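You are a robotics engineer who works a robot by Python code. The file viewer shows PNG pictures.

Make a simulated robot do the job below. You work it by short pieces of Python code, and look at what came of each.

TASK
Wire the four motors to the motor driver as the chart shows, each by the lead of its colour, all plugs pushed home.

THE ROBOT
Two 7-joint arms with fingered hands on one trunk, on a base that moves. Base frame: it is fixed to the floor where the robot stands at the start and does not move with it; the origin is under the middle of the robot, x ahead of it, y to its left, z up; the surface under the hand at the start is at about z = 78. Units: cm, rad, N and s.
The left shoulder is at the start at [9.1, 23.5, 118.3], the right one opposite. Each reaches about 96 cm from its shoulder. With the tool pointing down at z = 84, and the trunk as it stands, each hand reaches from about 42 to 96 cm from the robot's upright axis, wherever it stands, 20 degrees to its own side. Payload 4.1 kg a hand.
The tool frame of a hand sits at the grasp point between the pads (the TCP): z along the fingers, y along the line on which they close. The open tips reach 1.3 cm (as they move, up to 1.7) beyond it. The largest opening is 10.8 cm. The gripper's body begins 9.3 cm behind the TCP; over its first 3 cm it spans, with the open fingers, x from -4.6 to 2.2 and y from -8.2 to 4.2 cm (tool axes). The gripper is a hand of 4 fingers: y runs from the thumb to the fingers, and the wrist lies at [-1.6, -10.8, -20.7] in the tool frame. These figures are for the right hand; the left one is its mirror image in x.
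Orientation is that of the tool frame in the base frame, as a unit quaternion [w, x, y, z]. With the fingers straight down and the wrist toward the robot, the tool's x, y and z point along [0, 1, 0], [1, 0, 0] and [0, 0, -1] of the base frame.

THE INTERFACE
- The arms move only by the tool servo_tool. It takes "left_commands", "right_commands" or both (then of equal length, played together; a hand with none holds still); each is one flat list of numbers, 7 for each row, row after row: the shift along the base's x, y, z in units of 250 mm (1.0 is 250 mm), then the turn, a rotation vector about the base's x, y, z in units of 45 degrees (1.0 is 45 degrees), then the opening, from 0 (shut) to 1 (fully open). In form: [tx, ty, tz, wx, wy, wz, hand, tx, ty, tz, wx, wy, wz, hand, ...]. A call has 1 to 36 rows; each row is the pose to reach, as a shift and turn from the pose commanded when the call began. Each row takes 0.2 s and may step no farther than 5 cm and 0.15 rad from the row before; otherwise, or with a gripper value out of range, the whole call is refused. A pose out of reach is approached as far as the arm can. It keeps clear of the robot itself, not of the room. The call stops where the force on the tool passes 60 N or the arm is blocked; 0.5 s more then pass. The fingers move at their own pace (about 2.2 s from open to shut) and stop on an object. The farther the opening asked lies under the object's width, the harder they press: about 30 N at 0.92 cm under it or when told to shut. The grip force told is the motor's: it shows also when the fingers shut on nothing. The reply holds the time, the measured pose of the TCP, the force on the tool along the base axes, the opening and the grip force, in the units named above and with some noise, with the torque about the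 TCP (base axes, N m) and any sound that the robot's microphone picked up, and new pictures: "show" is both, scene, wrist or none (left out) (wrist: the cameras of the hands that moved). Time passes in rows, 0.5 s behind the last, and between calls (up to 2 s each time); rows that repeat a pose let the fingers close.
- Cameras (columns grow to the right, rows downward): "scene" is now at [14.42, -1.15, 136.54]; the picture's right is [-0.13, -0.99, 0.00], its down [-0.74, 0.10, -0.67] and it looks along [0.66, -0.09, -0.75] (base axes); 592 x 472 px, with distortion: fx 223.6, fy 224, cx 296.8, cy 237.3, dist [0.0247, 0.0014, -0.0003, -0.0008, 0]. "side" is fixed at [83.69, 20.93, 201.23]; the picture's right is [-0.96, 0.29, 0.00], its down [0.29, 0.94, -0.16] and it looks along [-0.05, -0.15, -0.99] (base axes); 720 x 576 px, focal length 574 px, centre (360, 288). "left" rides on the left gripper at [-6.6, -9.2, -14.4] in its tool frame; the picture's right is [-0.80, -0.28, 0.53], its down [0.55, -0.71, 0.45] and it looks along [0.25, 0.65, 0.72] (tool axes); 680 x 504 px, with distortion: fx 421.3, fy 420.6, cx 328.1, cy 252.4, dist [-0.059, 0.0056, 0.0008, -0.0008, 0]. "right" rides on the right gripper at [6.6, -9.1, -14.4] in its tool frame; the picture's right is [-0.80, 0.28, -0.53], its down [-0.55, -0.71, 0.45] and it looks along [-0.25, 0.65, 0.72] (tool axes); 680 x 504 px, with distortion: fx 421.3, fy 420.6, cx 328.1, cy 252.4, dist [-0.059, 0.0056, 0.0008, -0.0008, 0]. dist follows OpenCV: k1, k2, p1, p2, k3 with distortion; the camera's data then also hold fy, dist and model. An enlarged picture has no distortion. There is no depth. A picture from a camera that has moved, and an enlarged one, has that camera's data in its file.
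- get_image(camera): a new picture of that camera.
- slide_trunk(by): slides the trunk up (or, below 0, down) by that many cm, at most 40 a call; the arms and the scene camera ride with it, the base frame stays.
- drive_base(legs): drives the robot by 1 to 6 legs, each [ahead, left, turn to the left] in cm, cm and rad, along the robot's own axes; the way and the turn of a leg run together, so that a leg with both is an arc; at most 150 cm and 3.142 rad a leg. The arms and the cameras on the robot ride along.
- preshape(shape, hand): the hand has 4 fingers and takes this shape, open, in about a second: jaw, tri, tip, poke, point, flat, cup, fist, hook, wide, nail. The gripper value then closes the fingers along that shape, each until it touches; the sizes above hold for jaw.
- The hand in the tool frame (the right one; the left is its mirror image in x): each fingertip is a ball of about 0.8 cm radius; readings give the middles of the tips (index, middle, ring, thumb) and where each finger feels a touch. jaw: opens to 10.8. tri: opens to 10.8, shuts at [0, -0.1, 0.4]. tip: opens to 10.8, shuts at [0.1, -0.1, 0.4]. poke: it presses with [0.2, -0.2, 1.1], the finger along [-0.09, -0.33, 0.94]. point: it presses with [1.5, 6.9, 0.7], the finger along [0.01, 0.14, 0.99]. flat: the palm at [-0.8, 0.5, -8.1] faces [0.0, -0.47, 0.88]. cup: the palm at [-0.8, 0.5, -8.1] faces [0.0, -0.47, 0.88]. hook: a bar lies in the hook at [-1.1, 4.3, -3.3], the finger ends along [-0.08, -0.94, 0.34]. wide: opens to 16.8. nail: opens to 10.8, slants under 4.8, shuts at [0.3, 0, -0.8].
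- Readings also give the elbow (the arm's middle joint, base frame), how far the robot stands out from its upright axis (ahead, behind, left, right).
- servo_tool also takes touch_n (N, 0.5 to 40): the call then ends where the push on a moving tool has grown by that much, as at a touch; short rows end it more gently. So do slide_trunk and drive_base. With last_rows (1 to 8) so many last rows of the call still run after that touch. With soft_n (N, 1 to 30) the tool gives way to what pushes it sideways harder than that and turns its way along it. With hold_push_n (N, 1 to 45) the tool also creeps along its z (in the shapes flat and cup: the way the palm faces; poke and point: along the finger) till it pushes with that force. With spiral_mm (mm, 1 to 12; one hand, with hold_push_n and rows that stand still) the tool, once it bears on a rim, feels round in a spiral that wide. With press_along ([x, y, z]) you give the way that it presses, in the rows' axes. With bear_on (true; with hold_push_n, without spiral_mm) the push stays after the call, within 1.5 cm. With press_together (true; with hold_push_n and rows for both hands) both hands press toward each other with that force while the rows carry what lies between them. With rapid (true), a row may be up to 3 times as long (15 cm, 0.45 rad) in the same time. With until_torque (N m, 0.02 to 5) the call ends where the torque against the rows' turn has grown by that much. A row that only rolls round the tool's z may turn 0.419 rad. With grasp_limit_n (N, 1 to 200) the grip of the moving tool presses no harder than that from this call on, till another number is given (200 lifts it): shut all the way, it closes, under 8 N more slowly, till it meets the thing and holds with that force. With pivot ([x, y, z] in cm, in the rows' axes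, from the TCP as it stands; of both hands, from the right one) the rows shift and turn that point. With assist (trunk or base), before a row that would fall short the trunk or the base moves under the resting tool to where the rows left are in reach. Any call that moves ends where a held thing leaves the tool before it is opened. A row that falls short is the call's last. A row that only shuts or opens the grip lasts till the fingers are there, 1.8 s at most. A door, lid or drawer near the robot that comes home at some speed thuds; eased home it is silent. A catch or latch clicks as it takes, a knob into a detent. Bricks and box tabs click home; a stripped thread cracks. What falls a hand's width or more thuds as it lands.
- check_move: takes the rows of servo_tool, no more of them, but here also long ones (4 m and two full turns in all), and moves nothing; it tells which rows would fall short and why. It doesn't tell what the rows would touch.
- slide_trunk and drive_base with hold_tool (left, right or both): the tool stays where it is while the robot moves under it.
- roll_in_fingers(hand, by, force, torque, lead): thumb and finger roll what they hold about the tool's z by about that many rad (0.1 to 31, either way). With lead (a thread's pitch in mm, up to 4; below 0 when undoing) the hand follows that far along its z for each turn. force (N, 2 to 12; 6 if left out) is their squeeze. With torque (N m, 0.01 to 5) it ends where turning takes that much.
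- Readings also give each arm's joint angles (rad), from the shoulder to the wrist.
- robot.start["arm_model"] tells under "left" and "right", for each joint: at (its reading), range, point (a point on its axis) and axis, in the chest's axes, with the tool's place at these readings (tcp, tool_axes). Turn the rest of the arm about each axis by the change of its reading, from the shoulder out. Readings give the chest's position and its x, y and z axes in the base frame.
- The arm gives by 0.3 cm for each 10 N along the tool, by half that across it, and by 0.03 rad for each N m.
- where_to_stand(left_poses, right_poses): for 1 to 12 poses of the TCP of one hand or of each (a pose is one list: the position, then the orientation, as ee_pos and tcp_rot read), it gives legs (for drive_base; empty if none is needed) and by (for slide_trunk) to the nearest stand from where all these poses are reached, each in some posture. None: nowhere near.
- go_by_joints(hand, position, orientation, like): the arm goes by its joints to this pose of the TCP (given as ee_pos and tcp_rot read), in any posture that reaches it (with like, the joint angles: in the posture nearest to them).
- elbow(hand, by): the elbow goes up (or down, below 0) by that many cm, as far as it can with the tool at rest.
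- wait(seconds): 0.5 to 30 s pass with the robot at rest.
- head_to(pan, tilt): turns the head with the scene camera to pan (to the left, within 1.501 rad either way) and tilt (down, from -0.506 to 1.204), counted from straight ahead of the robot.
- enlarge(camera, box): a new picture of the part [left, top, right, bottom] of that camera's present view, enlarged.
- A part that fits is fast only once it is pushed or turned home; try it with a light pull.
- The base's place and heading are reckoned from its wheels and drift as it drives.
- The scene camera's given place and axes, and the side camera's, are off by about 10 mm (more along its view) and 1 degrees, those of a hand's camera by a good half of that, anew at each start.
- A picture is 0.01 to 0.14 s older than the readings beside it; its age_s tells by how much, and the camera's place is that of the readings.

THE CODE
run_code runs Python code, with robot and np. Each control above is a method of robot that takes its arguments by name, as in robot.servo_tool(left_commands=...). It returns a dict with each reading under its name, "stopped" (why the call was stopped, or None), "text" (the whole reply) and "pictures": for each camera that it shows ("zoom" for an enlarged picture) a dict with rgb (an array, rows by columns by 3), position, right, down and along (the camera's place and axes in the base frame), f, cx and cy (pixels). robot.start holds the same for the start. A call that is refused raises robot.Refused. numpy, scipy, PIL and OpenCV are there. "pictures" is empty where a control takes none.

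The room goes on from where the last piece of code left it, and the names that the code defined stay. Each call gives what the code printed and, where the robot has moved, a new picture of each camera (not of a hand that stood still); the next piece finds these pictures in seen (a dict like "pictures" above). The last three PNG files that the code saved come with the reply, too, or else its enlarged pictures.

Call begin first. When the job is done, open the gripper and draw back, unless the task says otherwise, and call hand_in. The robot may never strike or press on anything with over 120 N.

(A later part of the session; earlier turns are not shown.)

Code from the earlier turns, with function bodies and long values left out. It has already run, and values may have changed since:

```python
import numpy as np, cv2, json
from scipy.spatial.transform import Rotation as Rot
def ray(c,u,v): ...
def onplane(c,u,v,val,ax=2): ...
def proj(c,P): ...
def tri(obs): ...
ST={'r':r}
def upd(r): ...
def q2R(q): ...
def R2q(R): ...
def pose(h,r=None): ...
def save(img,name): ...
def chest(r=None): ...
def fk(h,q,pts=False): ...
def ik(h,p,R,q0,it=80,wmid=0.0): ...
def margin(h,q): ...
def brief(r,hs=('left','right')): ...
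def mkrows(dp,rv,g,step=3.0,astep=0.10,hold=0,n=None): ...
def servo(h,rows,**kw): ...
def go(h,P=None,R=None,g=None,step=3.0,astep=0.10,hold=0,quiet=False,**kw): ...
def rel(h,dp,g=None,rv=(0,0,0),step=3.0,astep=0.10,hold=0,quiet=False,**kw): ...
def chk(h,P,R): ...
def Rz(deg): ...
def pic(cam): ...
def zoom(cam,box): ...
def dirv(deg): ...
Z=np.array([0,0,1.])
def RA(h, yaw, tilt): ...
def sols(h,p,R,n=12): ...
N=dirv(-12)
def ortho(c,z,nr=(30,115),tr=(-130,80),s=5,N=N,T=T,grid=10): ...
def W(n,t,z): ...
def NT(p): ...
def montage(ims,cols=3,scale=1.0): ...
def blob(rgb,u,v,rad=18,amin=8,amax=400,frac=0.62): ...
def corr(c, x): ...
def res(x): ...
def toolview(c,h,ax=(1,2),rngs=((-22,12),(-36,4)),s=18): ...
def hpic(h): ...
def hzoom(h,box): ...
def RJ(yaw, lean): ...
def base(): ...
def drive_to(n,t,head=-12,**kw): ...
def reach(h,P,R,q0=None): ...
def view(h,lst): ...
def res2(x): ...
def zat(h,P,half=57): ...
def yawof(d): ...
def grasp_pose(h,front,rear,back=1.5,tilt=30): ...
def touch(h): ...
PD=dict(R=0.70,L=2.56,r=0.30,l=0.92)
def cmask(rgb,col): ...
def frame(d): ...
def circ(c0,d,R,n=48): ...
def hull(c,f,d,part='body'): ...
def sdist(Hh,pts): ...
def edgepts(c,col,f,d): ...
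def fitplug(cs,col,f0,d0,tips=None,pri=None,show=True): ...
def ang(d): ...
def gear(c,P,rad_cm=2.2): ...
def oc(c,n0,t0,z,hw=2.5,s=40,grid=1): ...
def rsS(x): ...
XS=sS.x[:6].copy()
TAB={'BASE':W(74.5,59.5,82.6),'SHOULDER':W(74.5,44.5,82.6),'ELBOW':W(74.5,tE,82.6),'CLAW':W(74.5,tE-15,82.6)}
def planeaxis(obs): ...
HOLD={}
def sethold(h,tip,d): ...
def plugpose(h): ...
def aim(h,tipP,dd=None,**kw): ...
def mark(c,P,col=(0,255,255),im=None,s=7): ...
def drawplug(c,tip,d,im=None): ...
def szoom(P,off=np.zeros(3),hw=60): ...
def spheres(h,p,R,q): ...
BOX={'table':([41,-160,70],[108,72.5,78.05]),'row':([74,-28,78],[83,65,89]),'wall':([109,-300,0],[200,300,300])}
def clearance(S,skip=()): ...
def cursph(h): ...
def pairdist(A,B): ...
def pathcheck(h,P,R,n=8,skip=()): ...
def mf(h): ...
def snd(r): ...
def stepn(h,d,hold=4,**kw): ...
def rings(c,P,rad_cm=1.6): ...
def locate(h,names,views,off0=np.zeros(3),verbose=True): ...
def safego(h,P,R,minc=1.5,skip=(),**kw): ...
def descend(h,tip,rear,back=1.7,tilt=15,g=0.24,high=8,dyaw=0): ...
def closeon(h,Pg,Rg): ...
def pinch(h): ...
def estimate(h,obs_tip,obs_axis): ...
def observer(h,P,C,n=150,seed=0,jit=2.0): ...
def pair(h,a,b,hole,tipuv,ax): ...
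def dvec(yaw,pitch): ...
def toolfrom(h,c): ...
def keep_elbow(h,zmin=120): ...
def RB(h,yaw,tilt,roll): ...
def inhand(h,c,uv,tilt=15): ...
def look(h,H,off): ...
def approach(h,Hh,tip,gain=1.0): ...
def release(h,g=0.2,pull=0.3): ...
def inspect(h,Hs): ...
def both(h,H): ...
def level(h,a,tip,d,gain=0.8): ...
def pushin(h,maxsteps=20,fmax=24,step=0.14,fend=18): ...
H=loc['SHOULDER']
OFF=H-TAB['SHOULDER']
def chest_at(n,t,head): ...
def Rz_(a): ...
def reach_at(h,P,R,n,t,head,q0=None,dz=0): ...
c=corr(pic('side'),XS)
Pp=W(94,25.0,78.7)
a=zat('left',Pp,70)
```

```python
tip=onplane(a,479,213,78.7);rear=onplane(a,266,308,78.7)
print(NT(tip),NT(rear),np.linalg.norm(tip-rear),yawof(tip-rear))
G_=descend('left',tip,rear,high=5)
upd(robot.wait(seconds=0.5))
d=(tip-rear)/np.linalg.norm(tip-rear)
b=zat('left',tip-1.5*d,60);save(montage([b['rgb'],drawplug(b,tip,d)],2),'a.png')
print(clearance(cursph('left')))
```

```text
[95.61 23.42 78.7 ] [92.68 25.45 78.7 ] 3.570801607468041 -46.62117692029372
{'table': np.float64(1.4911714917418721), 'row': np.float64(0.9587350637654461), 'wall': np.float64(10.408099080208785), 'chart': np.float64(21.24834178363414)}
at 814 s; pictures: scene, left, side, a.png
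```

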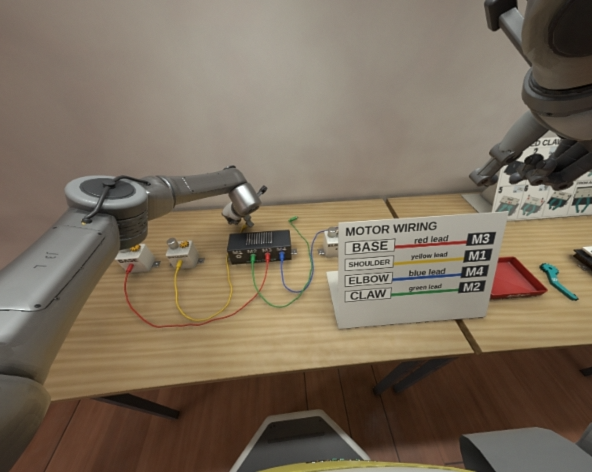

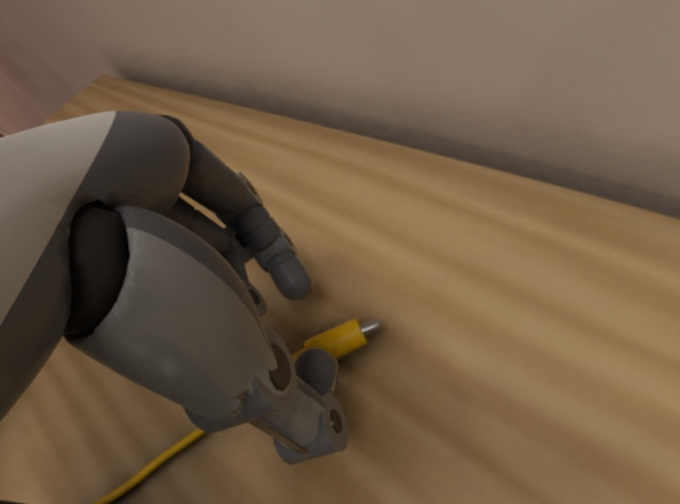

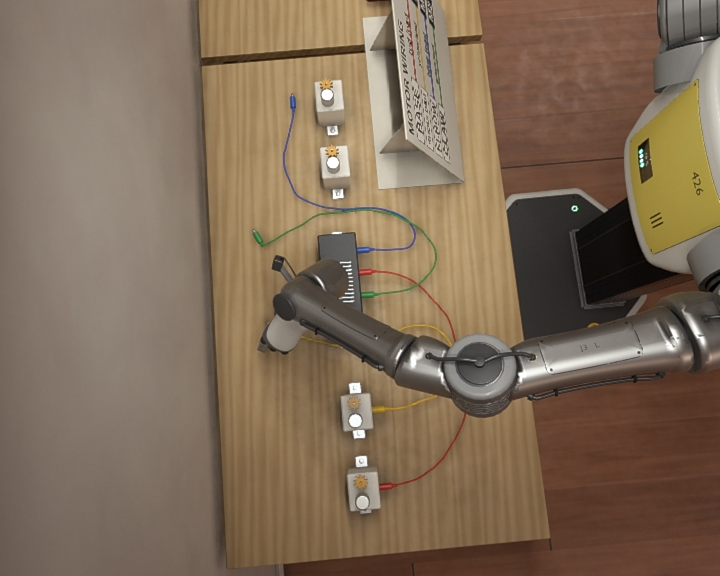

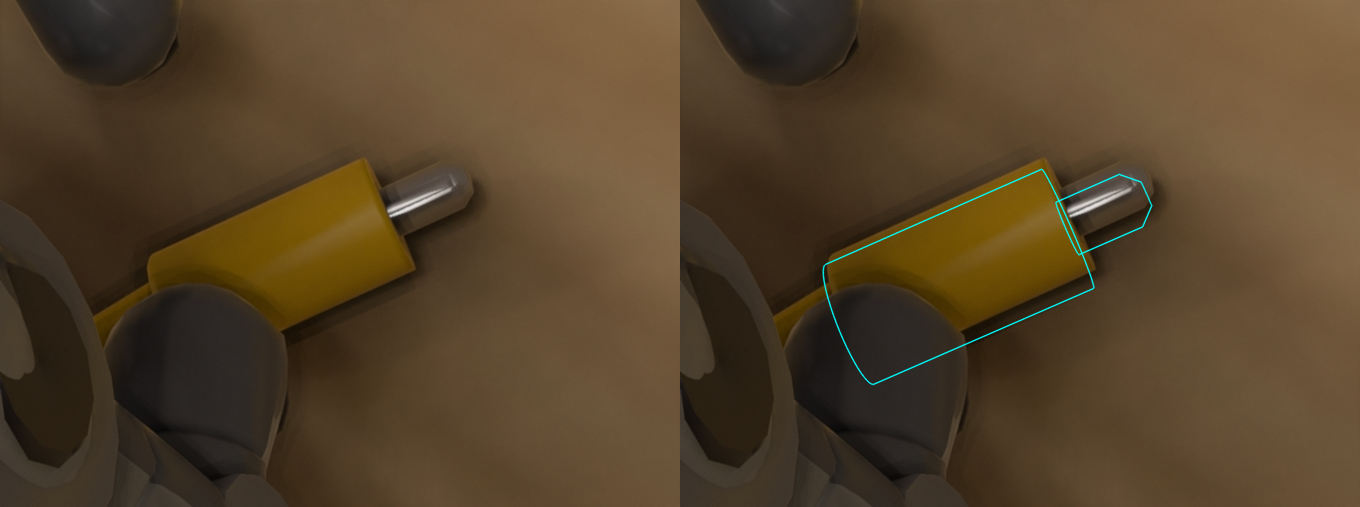

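```python
tip=onplane(b,472,183,78.7);rear=onplane(b,172,312,78.7)
d=tip-rear;d/=np.linalg.norm(d);print(NT(tip),yawof(d))
front=tip-PD['l']*d
G_=grasp_pose('left',front.copy(),front-2.56*d,back=1.7,tilt=15)
BOX['row']=([74,36,78],[82,65,89]);BOX['row2']=([74,5,78],[83.3,29.5,86]);BOX['row3']=([74,-28,78],[82,-2,89])
q=np.array(ST['r']['left_joint angles'])
print(clearance(spheres('left',G_[0],G_[1],q)))
if clearance(spheres('left',G_[0],G_[1],q))['row']>0.5:
    r=go('left',G_[0]+2.0*Z,G_[1],step=0.5,hold=1,quiet=True,touch_n=4)
    ok=closeon('left',*G_)
    if ok:
        r=rel('left',[0,0,0],g=0.0,hold=6,grasp_limit_n=25)
        bG=zat('left',pose('left')[0]+0.8*d,55);save(bG['rgb'],'a.png')
```

```text
[95.75 23.43 78.7 ] -47.07433725104369
{'table': np.float64(-0.8575783794407612), 'row': np.float64(1.1156263427811242), 'wall': np.float64(10.176789861727272), 'chart': np.float64(20.78710525763002)}
t 817.9 stopped=stopped in row 9 (left hand): the force on the tool changed by as much as was asked; the commanded pose now lies on the row's line, as far along as the tool got
 left pos [96.65  4.92 78.06] F [ 0.6 -0.6  0.1] w 2.61 gf 0.1 q [ 1.38  0.43 -1.66  0.8  -2.14  1.05 -1.15]
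  > left_touch: [-, -, -, [0.55, -1.6, -0.06]]
  > stopped in row 9 (left hand): the force on the tool changed by as much as was asked; the commanded pose now lies on the row's line, as far along as the tool got
  err 0.47 cm 0.004 rad
[-0.15  0.01 -0.05] ['left_fingertips: [[-0.06, 1.93, -0.8], [0.95, -0.39, -5.16], [2.63, -0.84, -6.01], [0.03, -2.06, -0.9]]', 'left_touch: [-, -, -, [0.55, -1.6, -0.06]]']
t 821.5 stopped=None
 left pos [96.75  4.96 77.97] F [ 0.3 -0.6  4.3] mean [0.37 0.13 2.28] w 1.20 gf 4.9 q [ 1.38  0.43 -1.66  0.8  -2.14  1.04 -1.15]
  > left_touch: [[-0.06, 0.85, -0.5], -, -, [0.09, -0.53, -0.74]]
t 822.6 stopped=None
 left pos [96.69  4.91 80.24] F [-0.9 -0.9 -1.3] mean [-0.34  0.34  0.26] w 1.18 gf 2.9 q [ 1.41  0.47 -1.66  0.85 -2.12  1.08 -1.14]
  > left_touch: [[-0.35, 0.71, -0.71], -, -, [0.0, -0.6, -0.83]]
t 824.6 stopped=None
 left pos [96.68  4.9  80.23] F [ 0.3 -0.2  0.4] mean [-0.02  0.1  -0.18] w 0.84 gf 10.9 q [ 1.41  0.47 -1.66  0.85 -2.12  1.08 -1.14]
  > left_touch: [[-0.21, 0.71, -0.73], -, -, [-0.07, -0.56, -0.84]]
at 825 s; pictures: scene, left, side, a.png
```

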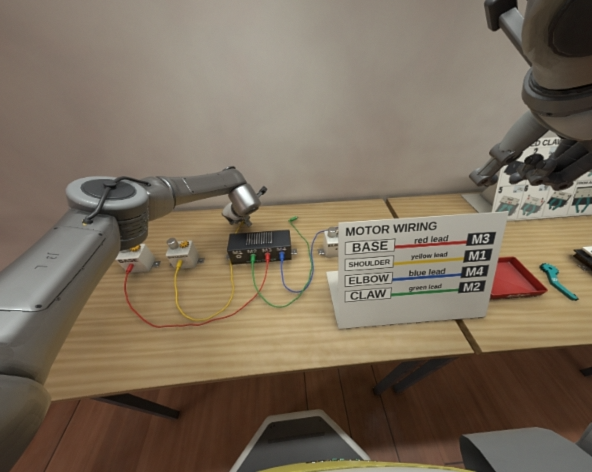

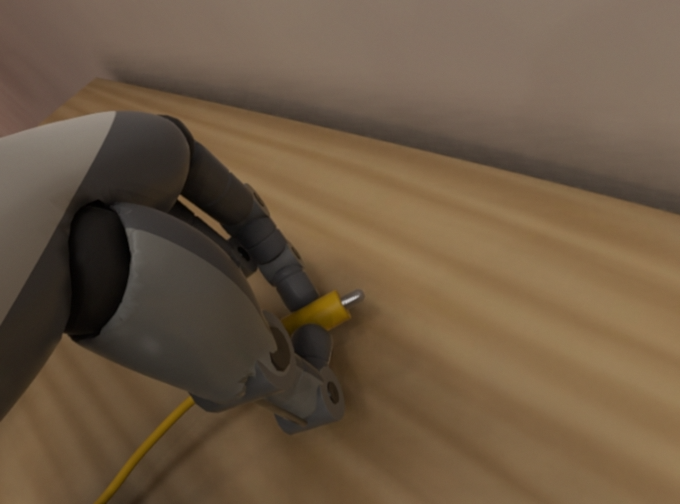

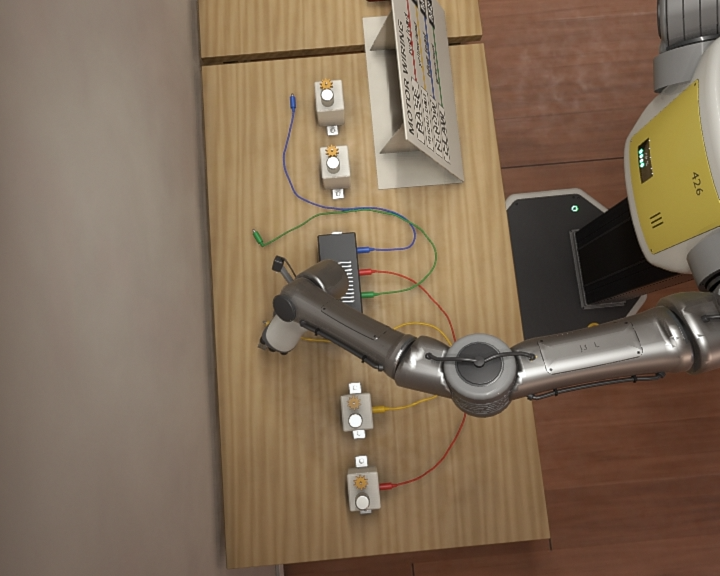

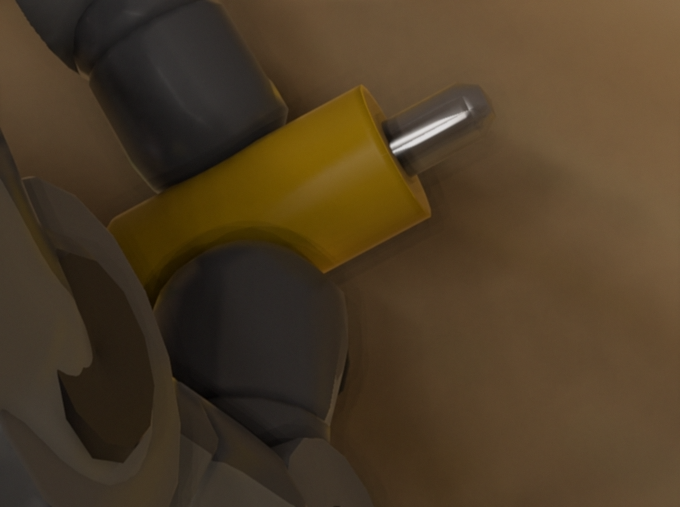

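```python
HOLD['left']=inhand('left',bG,(491,102))
r=safego('left',W(93.5,27,90),None,minc=0.5,step=1.2,quiet=True,touch_n=4)
keep_elbow('left',122)
r=safego('left',W(94,35,106),RA('left',-12,15),step=1.2,astep=0.05,hold=3,touch_n=4)
```

```text
tip in tool [-2.71  0.03 -0.1 ] pinch [-0.14  0.07 -0.78] dist 2.66 d [-0.97 -0.02  0.26]
elbow [ 58.04  42.62 121.92] [ 1.54  0.62 -1.63  1.03 -2.05  1.18 -1.19]
t 838.1 stopped=None
 left pos [ 99.28  14.77 106.1 ] F [-0.8  0.6 -0.2] mean [-0.07  0.1  -0.25] w 0.89 gf 11.3 q [ 1.72  0.62 -1.6   0.76 -1.9   1.62 -1.05]
  > left_touch: [[-0.28, 0.69, -0.68], -, -, [-0.04, -0.66, -0.79]]
  err 0.14 cm 0.010 rad
at 838 s; pictures: scene, left, side
```

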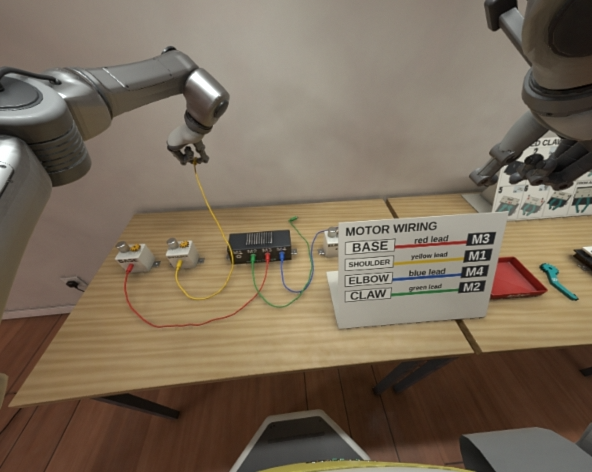

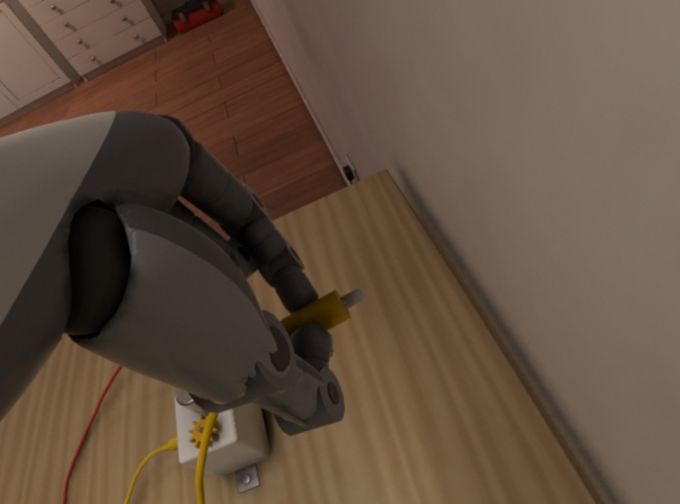

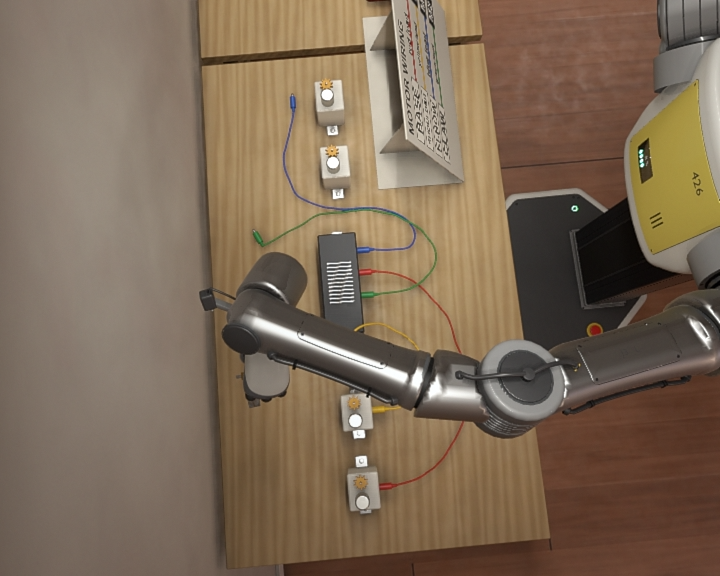

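```python
r=safego('left',W(76,35,104),None,step=1.2,astep=0.05,hold=1,touch_n=4,quiet=True)
ims=[zoom('scene',[120,150,340,330])['rgb']]
r=safego('left',W(64,33,100),None,step=1.2,astep=0.05,hold=1,touch_n=4,quiet=True)
ims.append(zoom('scene',[120,150,340,330])['rgb'])
r=safego('left',W(60,28,94),RB('left',-12,15,12),step=1.2,astep=0.05,hold=3,touch_n=4)
ims.append(zoom('scene',[120,150,340,330])['rgb'])
DV=[hpic('left')]
save(montage(ims,3),'a.png')
```

```text
t 857.2 stopped=None
 left pos [64.51 14.84 93.83] F [ 0.3  0.5 -0.5] mean [ 0.07 -0.29 -0.19] w 0.98 gf 11.4 q [ 1.67  0.91 -1.7   2.12 -1.77  1.61  0.08]
  > left_touch: [[-0.27, 0.65, -0.79], -, -, [-0.07, -0.6, -0.78]]
  err 0.19 cm 0.006 rad
at 857 s; pictures: scene, left, side, a.png
```

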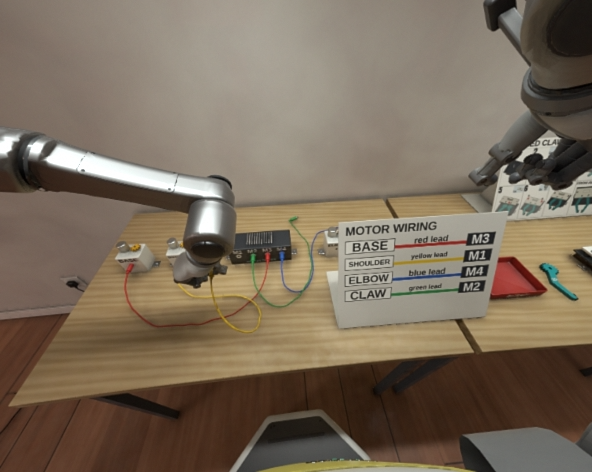

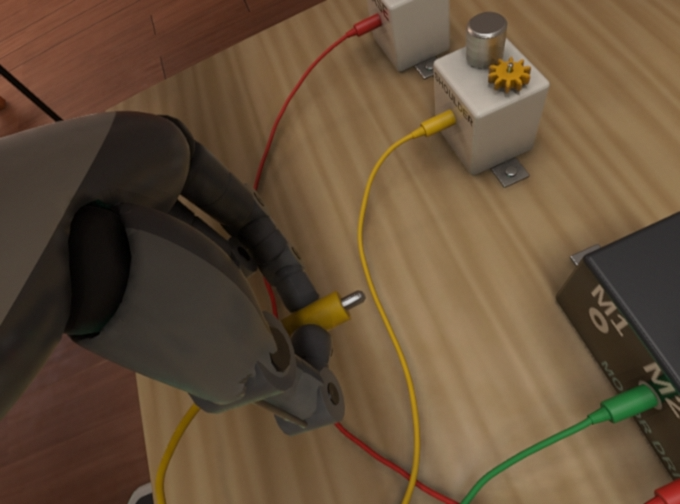

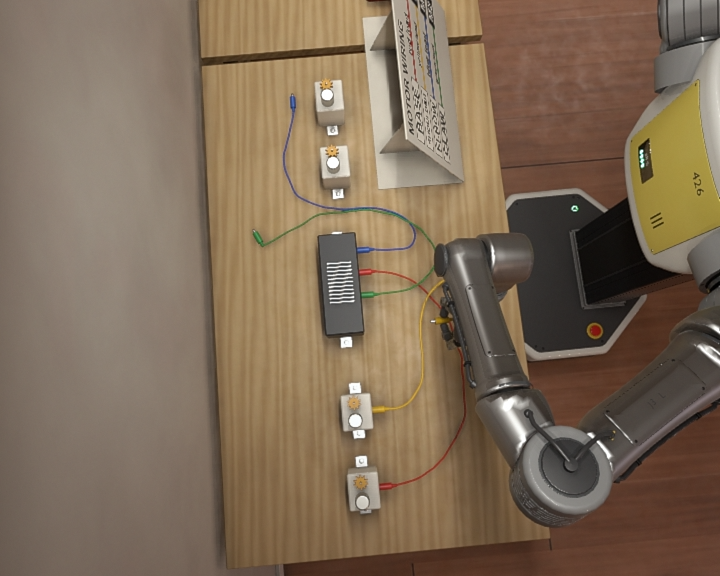

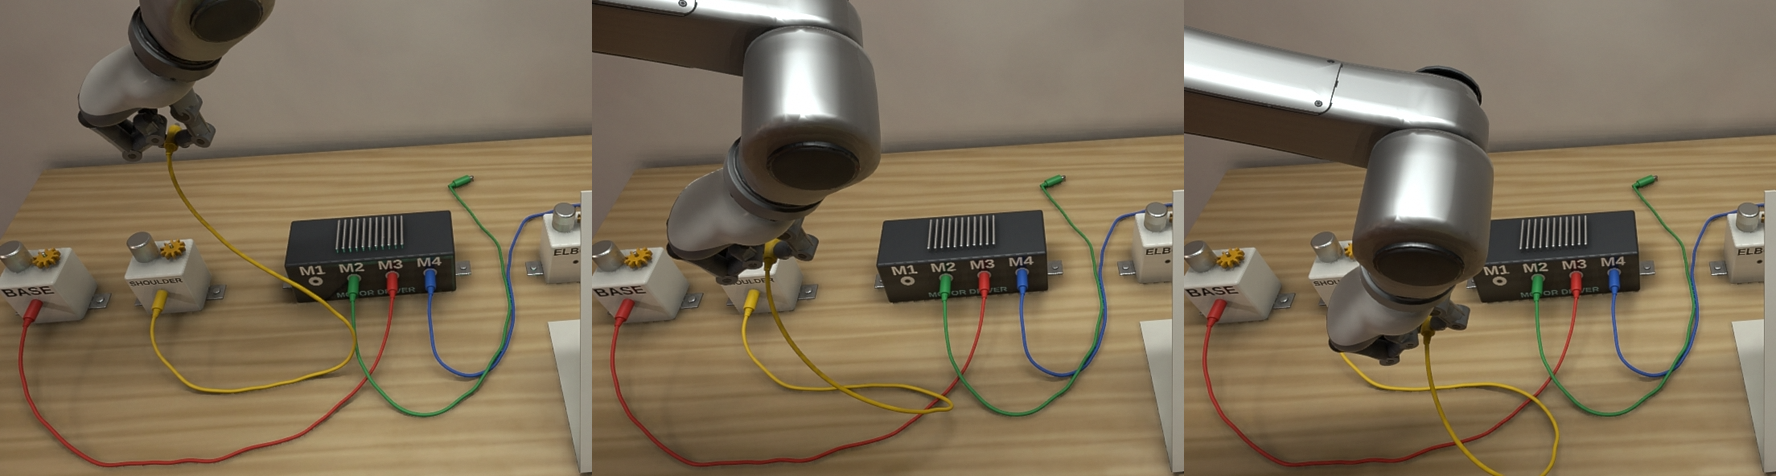

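```python
r=safego('left',W(61,25,88),None,step=1.2,hold=4,touch_n=4,quiet=True);DV.append(hpic('left'))
r=safego('left',W(63,28,85.5),None,step=1.2,hold=4,touch_n=4,quiet=True);DV.append(hpic('left'))
r=safego('left',W(64,24,85),None,step=1.2,hold=4,touch_n=4,quiet=True);DV.append(hpic('left'))
loc,obs=locate('left',['M1'],DV,OFF)
print([o[1:] for o in obs['M1']])
save(montage([mark(c,loc['M1']) for c in DV],2),'a.png')
```

```text
M1 [74.52 25.   83.15] off [ 0.02 -0.75  0.55] [0.04 0.16 0.04 0.13]
[(np.float64(598.3144910621472), np.float64(319.7161579385913)), (np.float64(579.8788479122219), np.float64(249.38986055776894)), (np.float64(598.6810070623753), np.float64(298.05918823905404)), (np.float64(524.8389513108614), np.float64(229.10072935146857))]
at 867 s; pictures: scene, left, side, a.png
```

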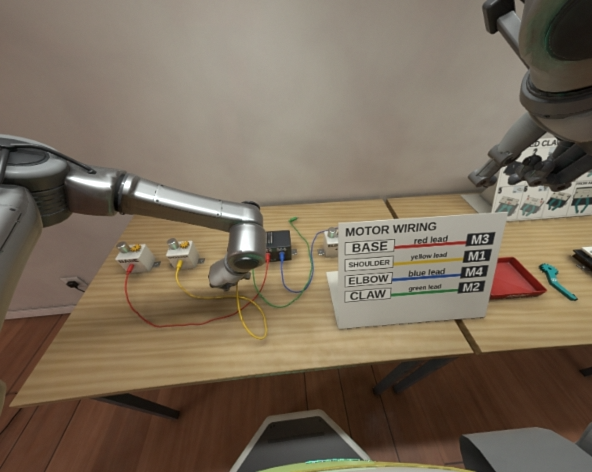

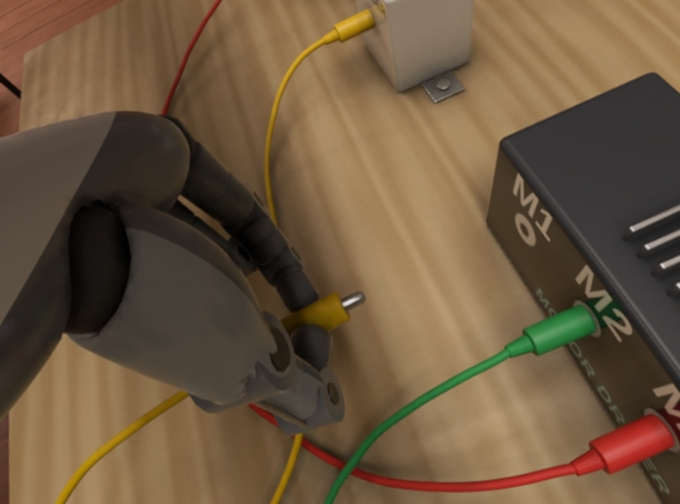

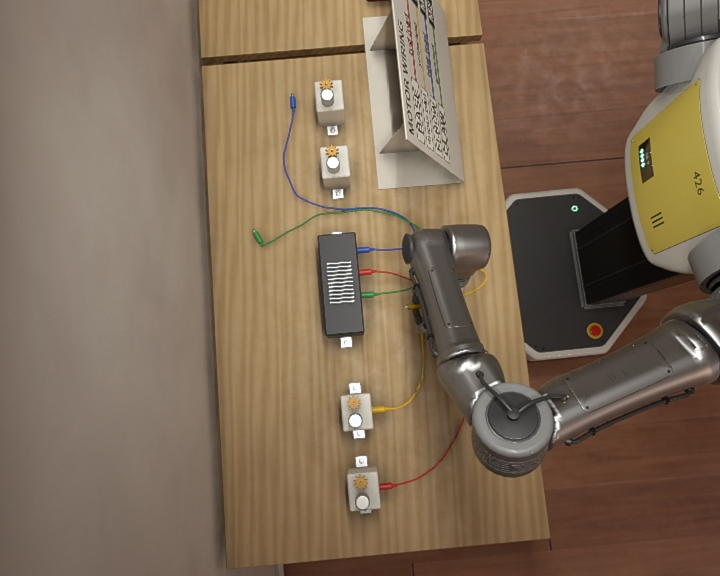

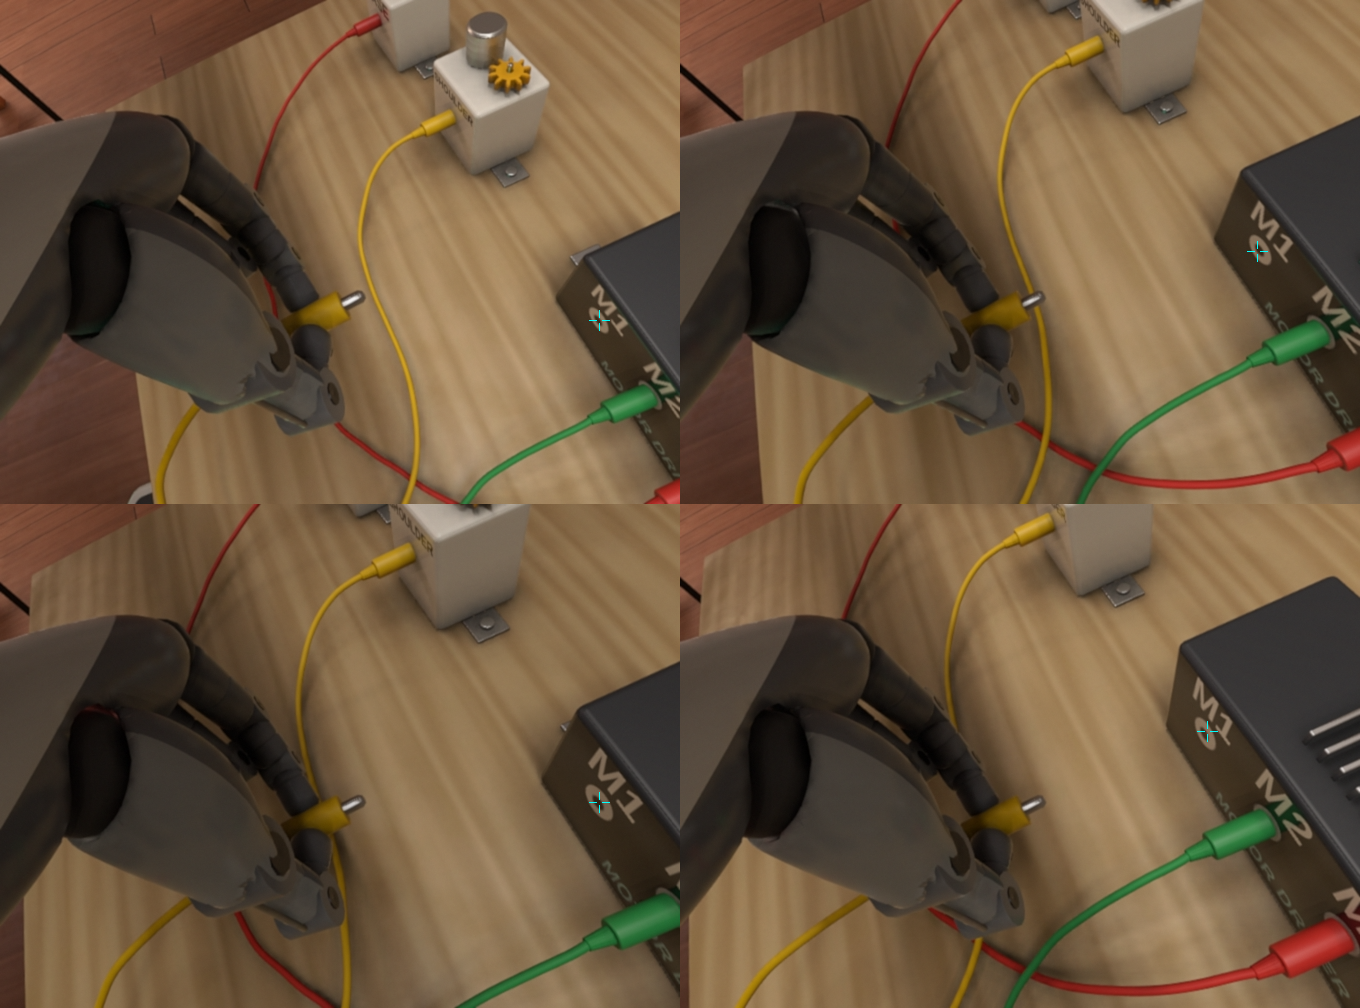

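```python
Hs=np.array([onplane(o[0],o[1],o[2],82.65) for o in obs['M1']]);print([NT(x) for x in Hs])
H=Hs[1:].mean(0);OFF=H-TAB['M1'];print(NT(H),NT(OFF))
r=aim('left',H-4.5*N+0.8*Z,N,step=0.7,astep=0.03,hold=1,touch_n=4,quiet=True)
r=aim('left',H-4*N,N,step=0.7,astep=0.03,hold=3,touch_n=4)
a,b=look('left',H,OFF)
```

```text
[array([74.74, 25.09, 82.65]), array([74.96, 25.14, 82.65]), array([74.72, 25.08, 82.65]), array([74.59, 25.13, 82.65])]
[74.76 25.12 82.65] [ 0.26 -0.64  0.05]
t 871.2 stopped=None
 left pos [71.92 10.05 82.07] F [-0.8  0.1 -0.2] mean [-0.16  0.01  0.29] w 0.97 gf 11.4 q [ 1.49  0.69 -1.76  1.72 -1.91  1.48 -0.04]
  > left_touch: [[-0.28, 0.55, -0.78], -, -, [-0.11, -0.55, -0.94]]
  err 0.23 cm 0.007 rad
model tip-hole [-3.87 -0.    0.22] (yaw -11.9 pitch -0.3)
at 872 s; pictures: scene, left, side, a.png
```

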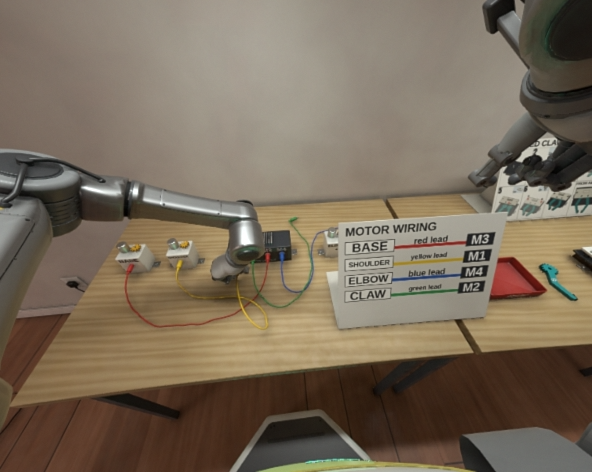

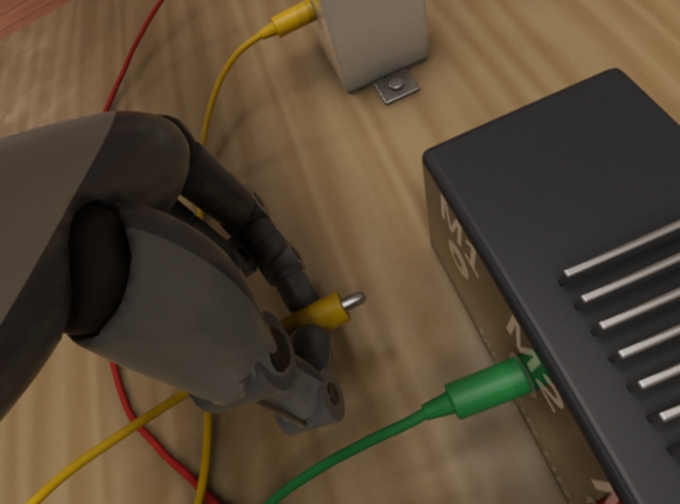

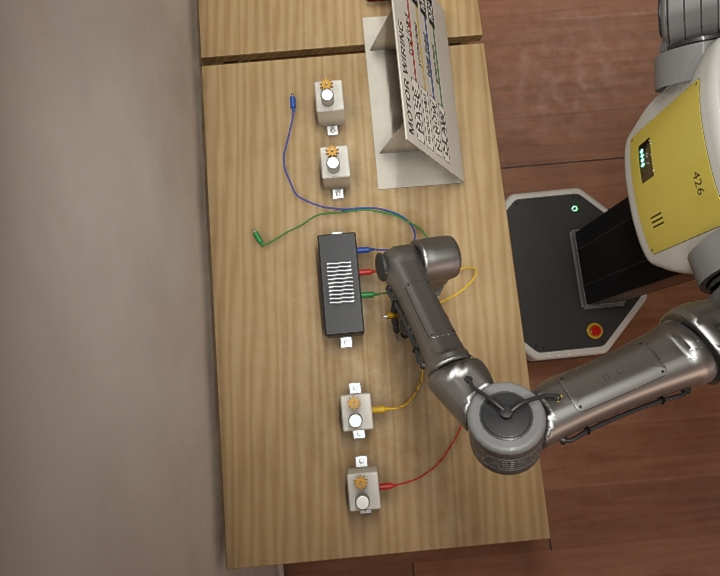

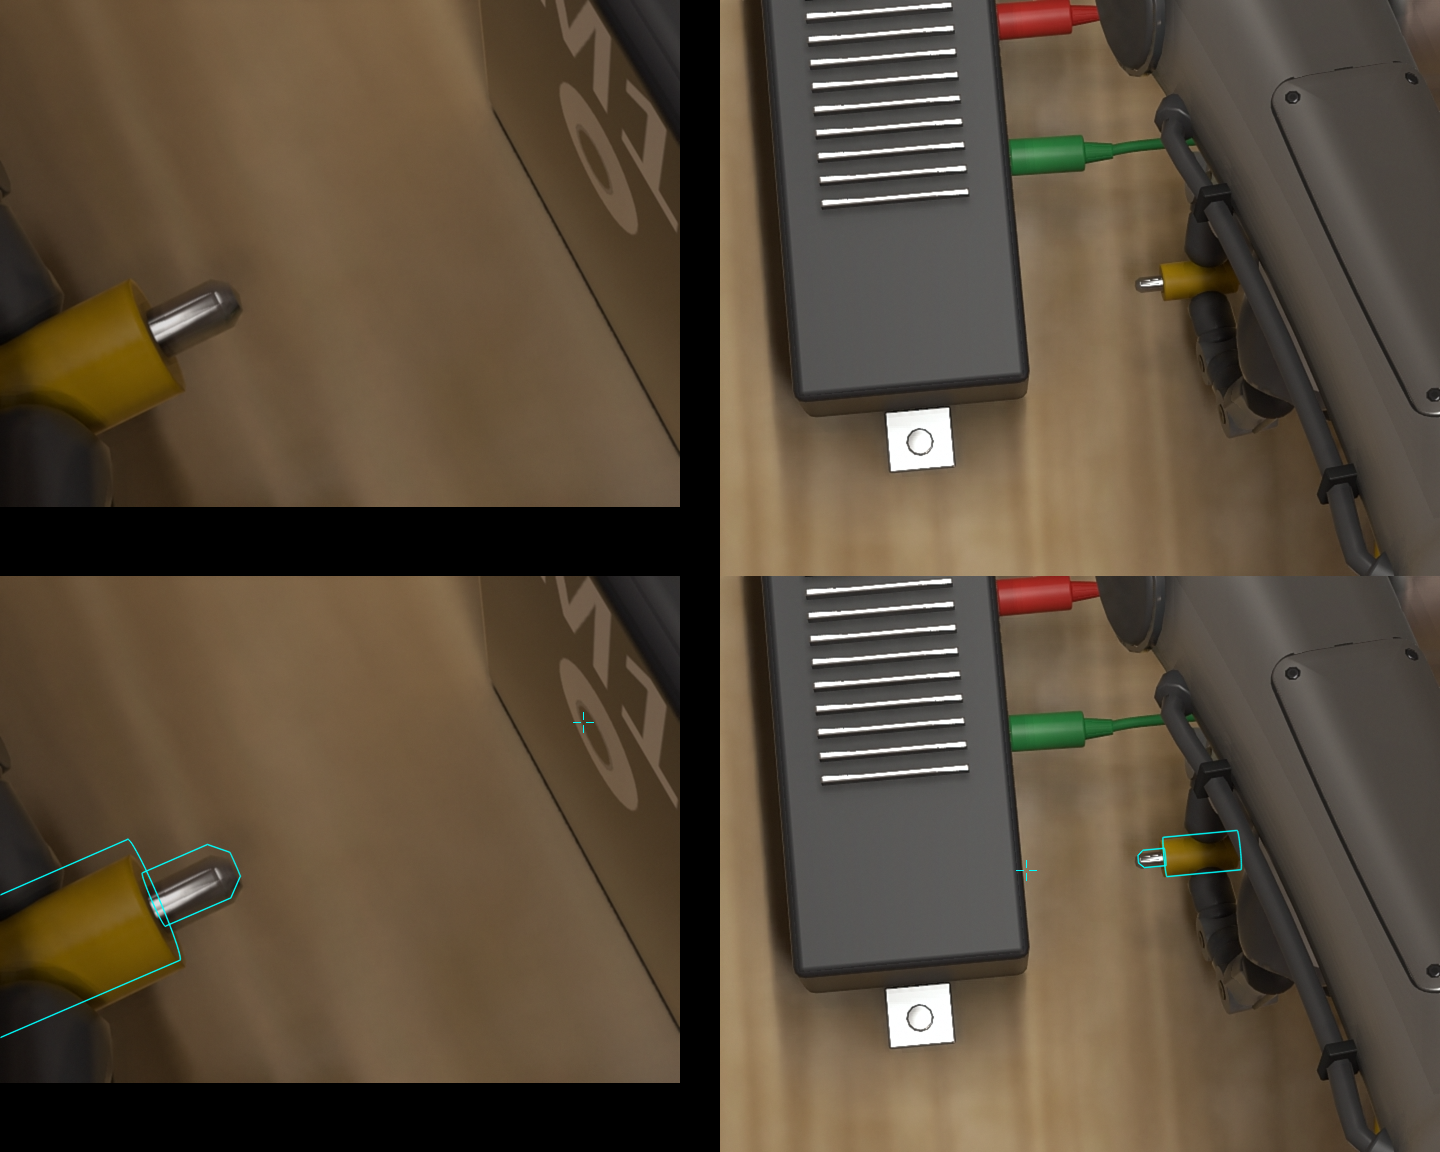

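```python
Hh,tip,d=pair('left',a,b,[(598,158),(305,292)],[(238,298),(416,286)],[((238,298),(60,380)),((416,286),(510,278))])
```

```text
hole [74.83 25.01 82.47] [0.05 0.05] tip [70.9  25.17 82.42] [0.04 0.04] tip-hole [-3.93  0.15 -0.05] tool [-2.67  0.25  0.27] (yaw -11.9 pitch 3.5)
pinch [-0.21 -0.01 -0.8 ] dist 2.69 (yaw -7.2 pitch -9.8)
at 872 s; pictures: none, as the robot has not moved
```

```python
p,R=toolfrom('left',a);HOLD['left']=(R.T@(tip-p),R.T@N)
H=Hh;OFF=H-TAB['M1']
dl=Hh-tip;r=rel('left',dl-2.0*N,step=0.4,hold=3,touch_n=3)
a,b=look('left',H,OFF)
```

```text
t 873.8 stopped=None
 left pos [73.73  9.71 82.19] F [-0.3 -0.2 -0.6] mean [ 0.07 -0.2  -0.12] w 0.95 gf 11.1 q [ 1.49  0.68 -1.75  1.66 -1.9   1.47 -0.09]
  > left_touch: [[-0.23, 0.58, -0.75], -, -, [-0.14, -0.6, -0.77]]
model tip-hole [-2.07  0.2   0.03] (yaw -12.1 pitch -0.1)
at 874 s; pictures: scene, left, side, a.png
```

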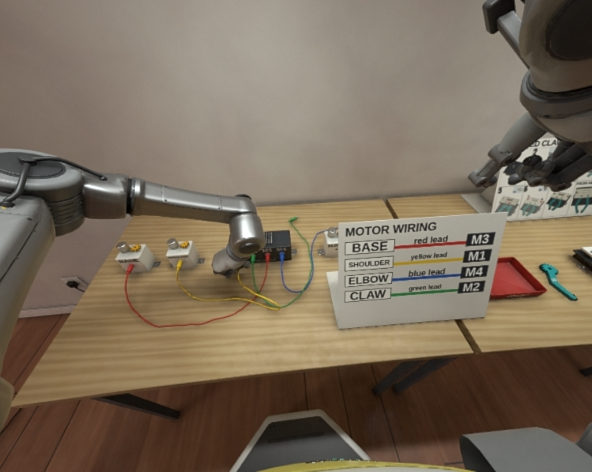

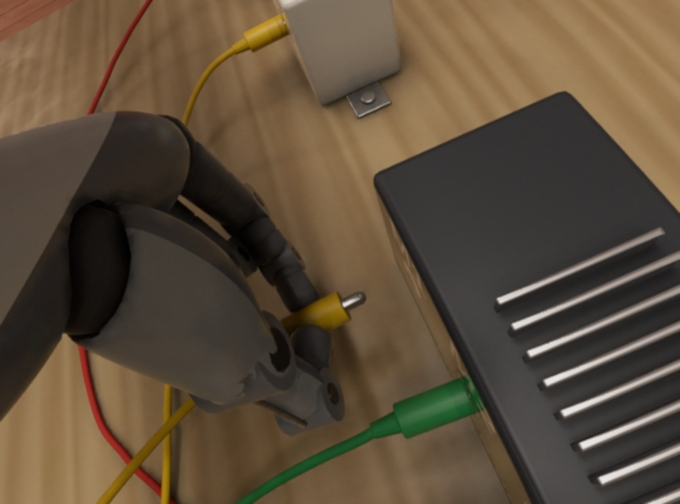

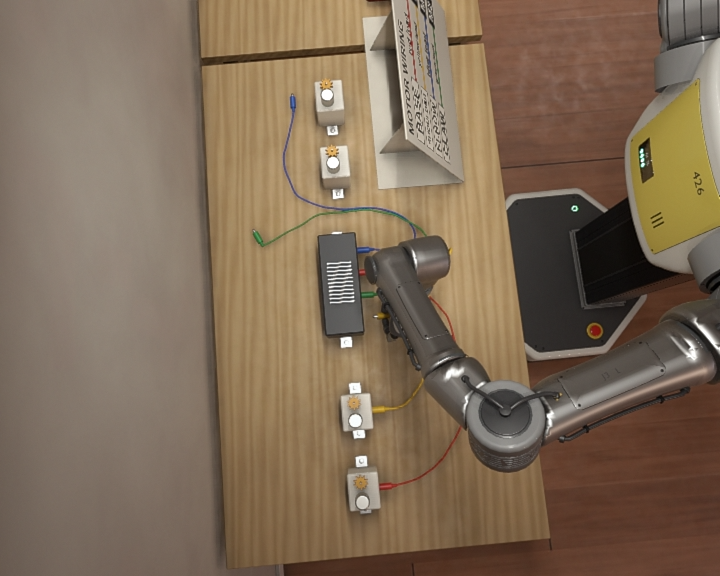

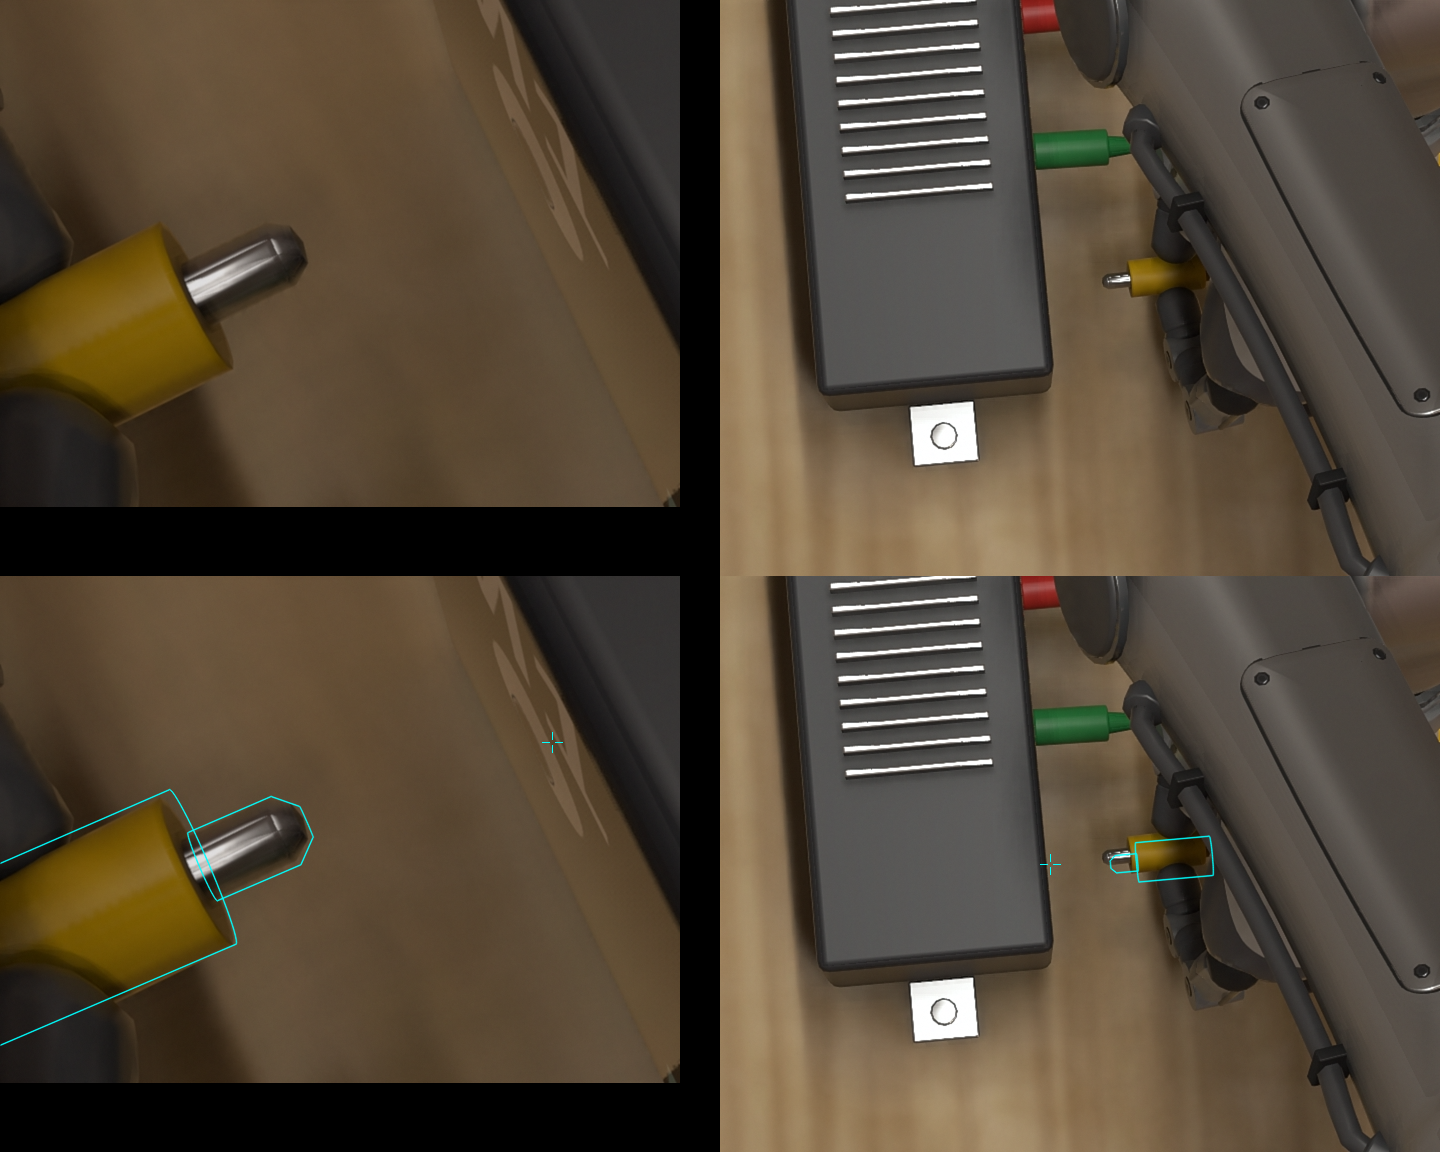

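```python
Hh,tip,d=pair('left',a,b,[(538,170),(329,286)],[(304,250),(383,282)],[((304,250),(100,338)),((383,282),(480,274))])
r=approach('left',Hh,tip)
print(NT(pose('left')[0]))
a,b=look('left',H,OFF);print(mf('left'))
```

```text
hole [74.78 24.98 82.55] [0.08 0.08] tip [72.88 25.02 82.9 ] [0.13 0.13] tip-hole [-1.91  0.05  0.36] tool [-2.87 -0.01 -0.01] (yaw -12.3 pitch 0.5)
pinch [-0.2  -0.03 -0.81] dist 2.79 (yaw -10.8 pitch -2.2)
t 876.1 stopped=None
 left pos [75.1   9.36 81.73] F [ 0.5  0.5 -0.8] mean [-0.14 -0.13 -0.16] w 0.94 gf 10.5 q [ 1.49  0.67 -1.75  1.6  -1.9   1.45 -0.13]
  > left_touch: [[-0.34, 0.62, -0.79], -, -, [-0.17, -0.58, -0.79]]
t 878.9 stopped=stopped in row 10 (left hand): the force on the tool changed by as much as was asked; the commanded pose now lies on the row's line, as far along as the tool got
 left pos [75.98  9.27 81.81] F [-0.3 -0.6  0.5] w 0.84 gf 21.0 q [ 1.48  0.67 -1.75  1.57 -1.9   1.45 -0.15]
  > left_touch: [[-0.32, 0.63, -0.68], -, -, [-0.22, -0.65, -0.8]]
  > stopped in row 10 (left hand): the force on the tool changed by as much as was asked; the commanded pose now lies on the row's line, as far along as the tool got
[72.39 24.86 81.81]
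model tip-hole [ 0.13  0.19 -0.29] (yaw -12.0 pitch 0.1)
[-0.92 -0.55 -0.03]
at 879 s; pictures: scene, left, side, a.png
```

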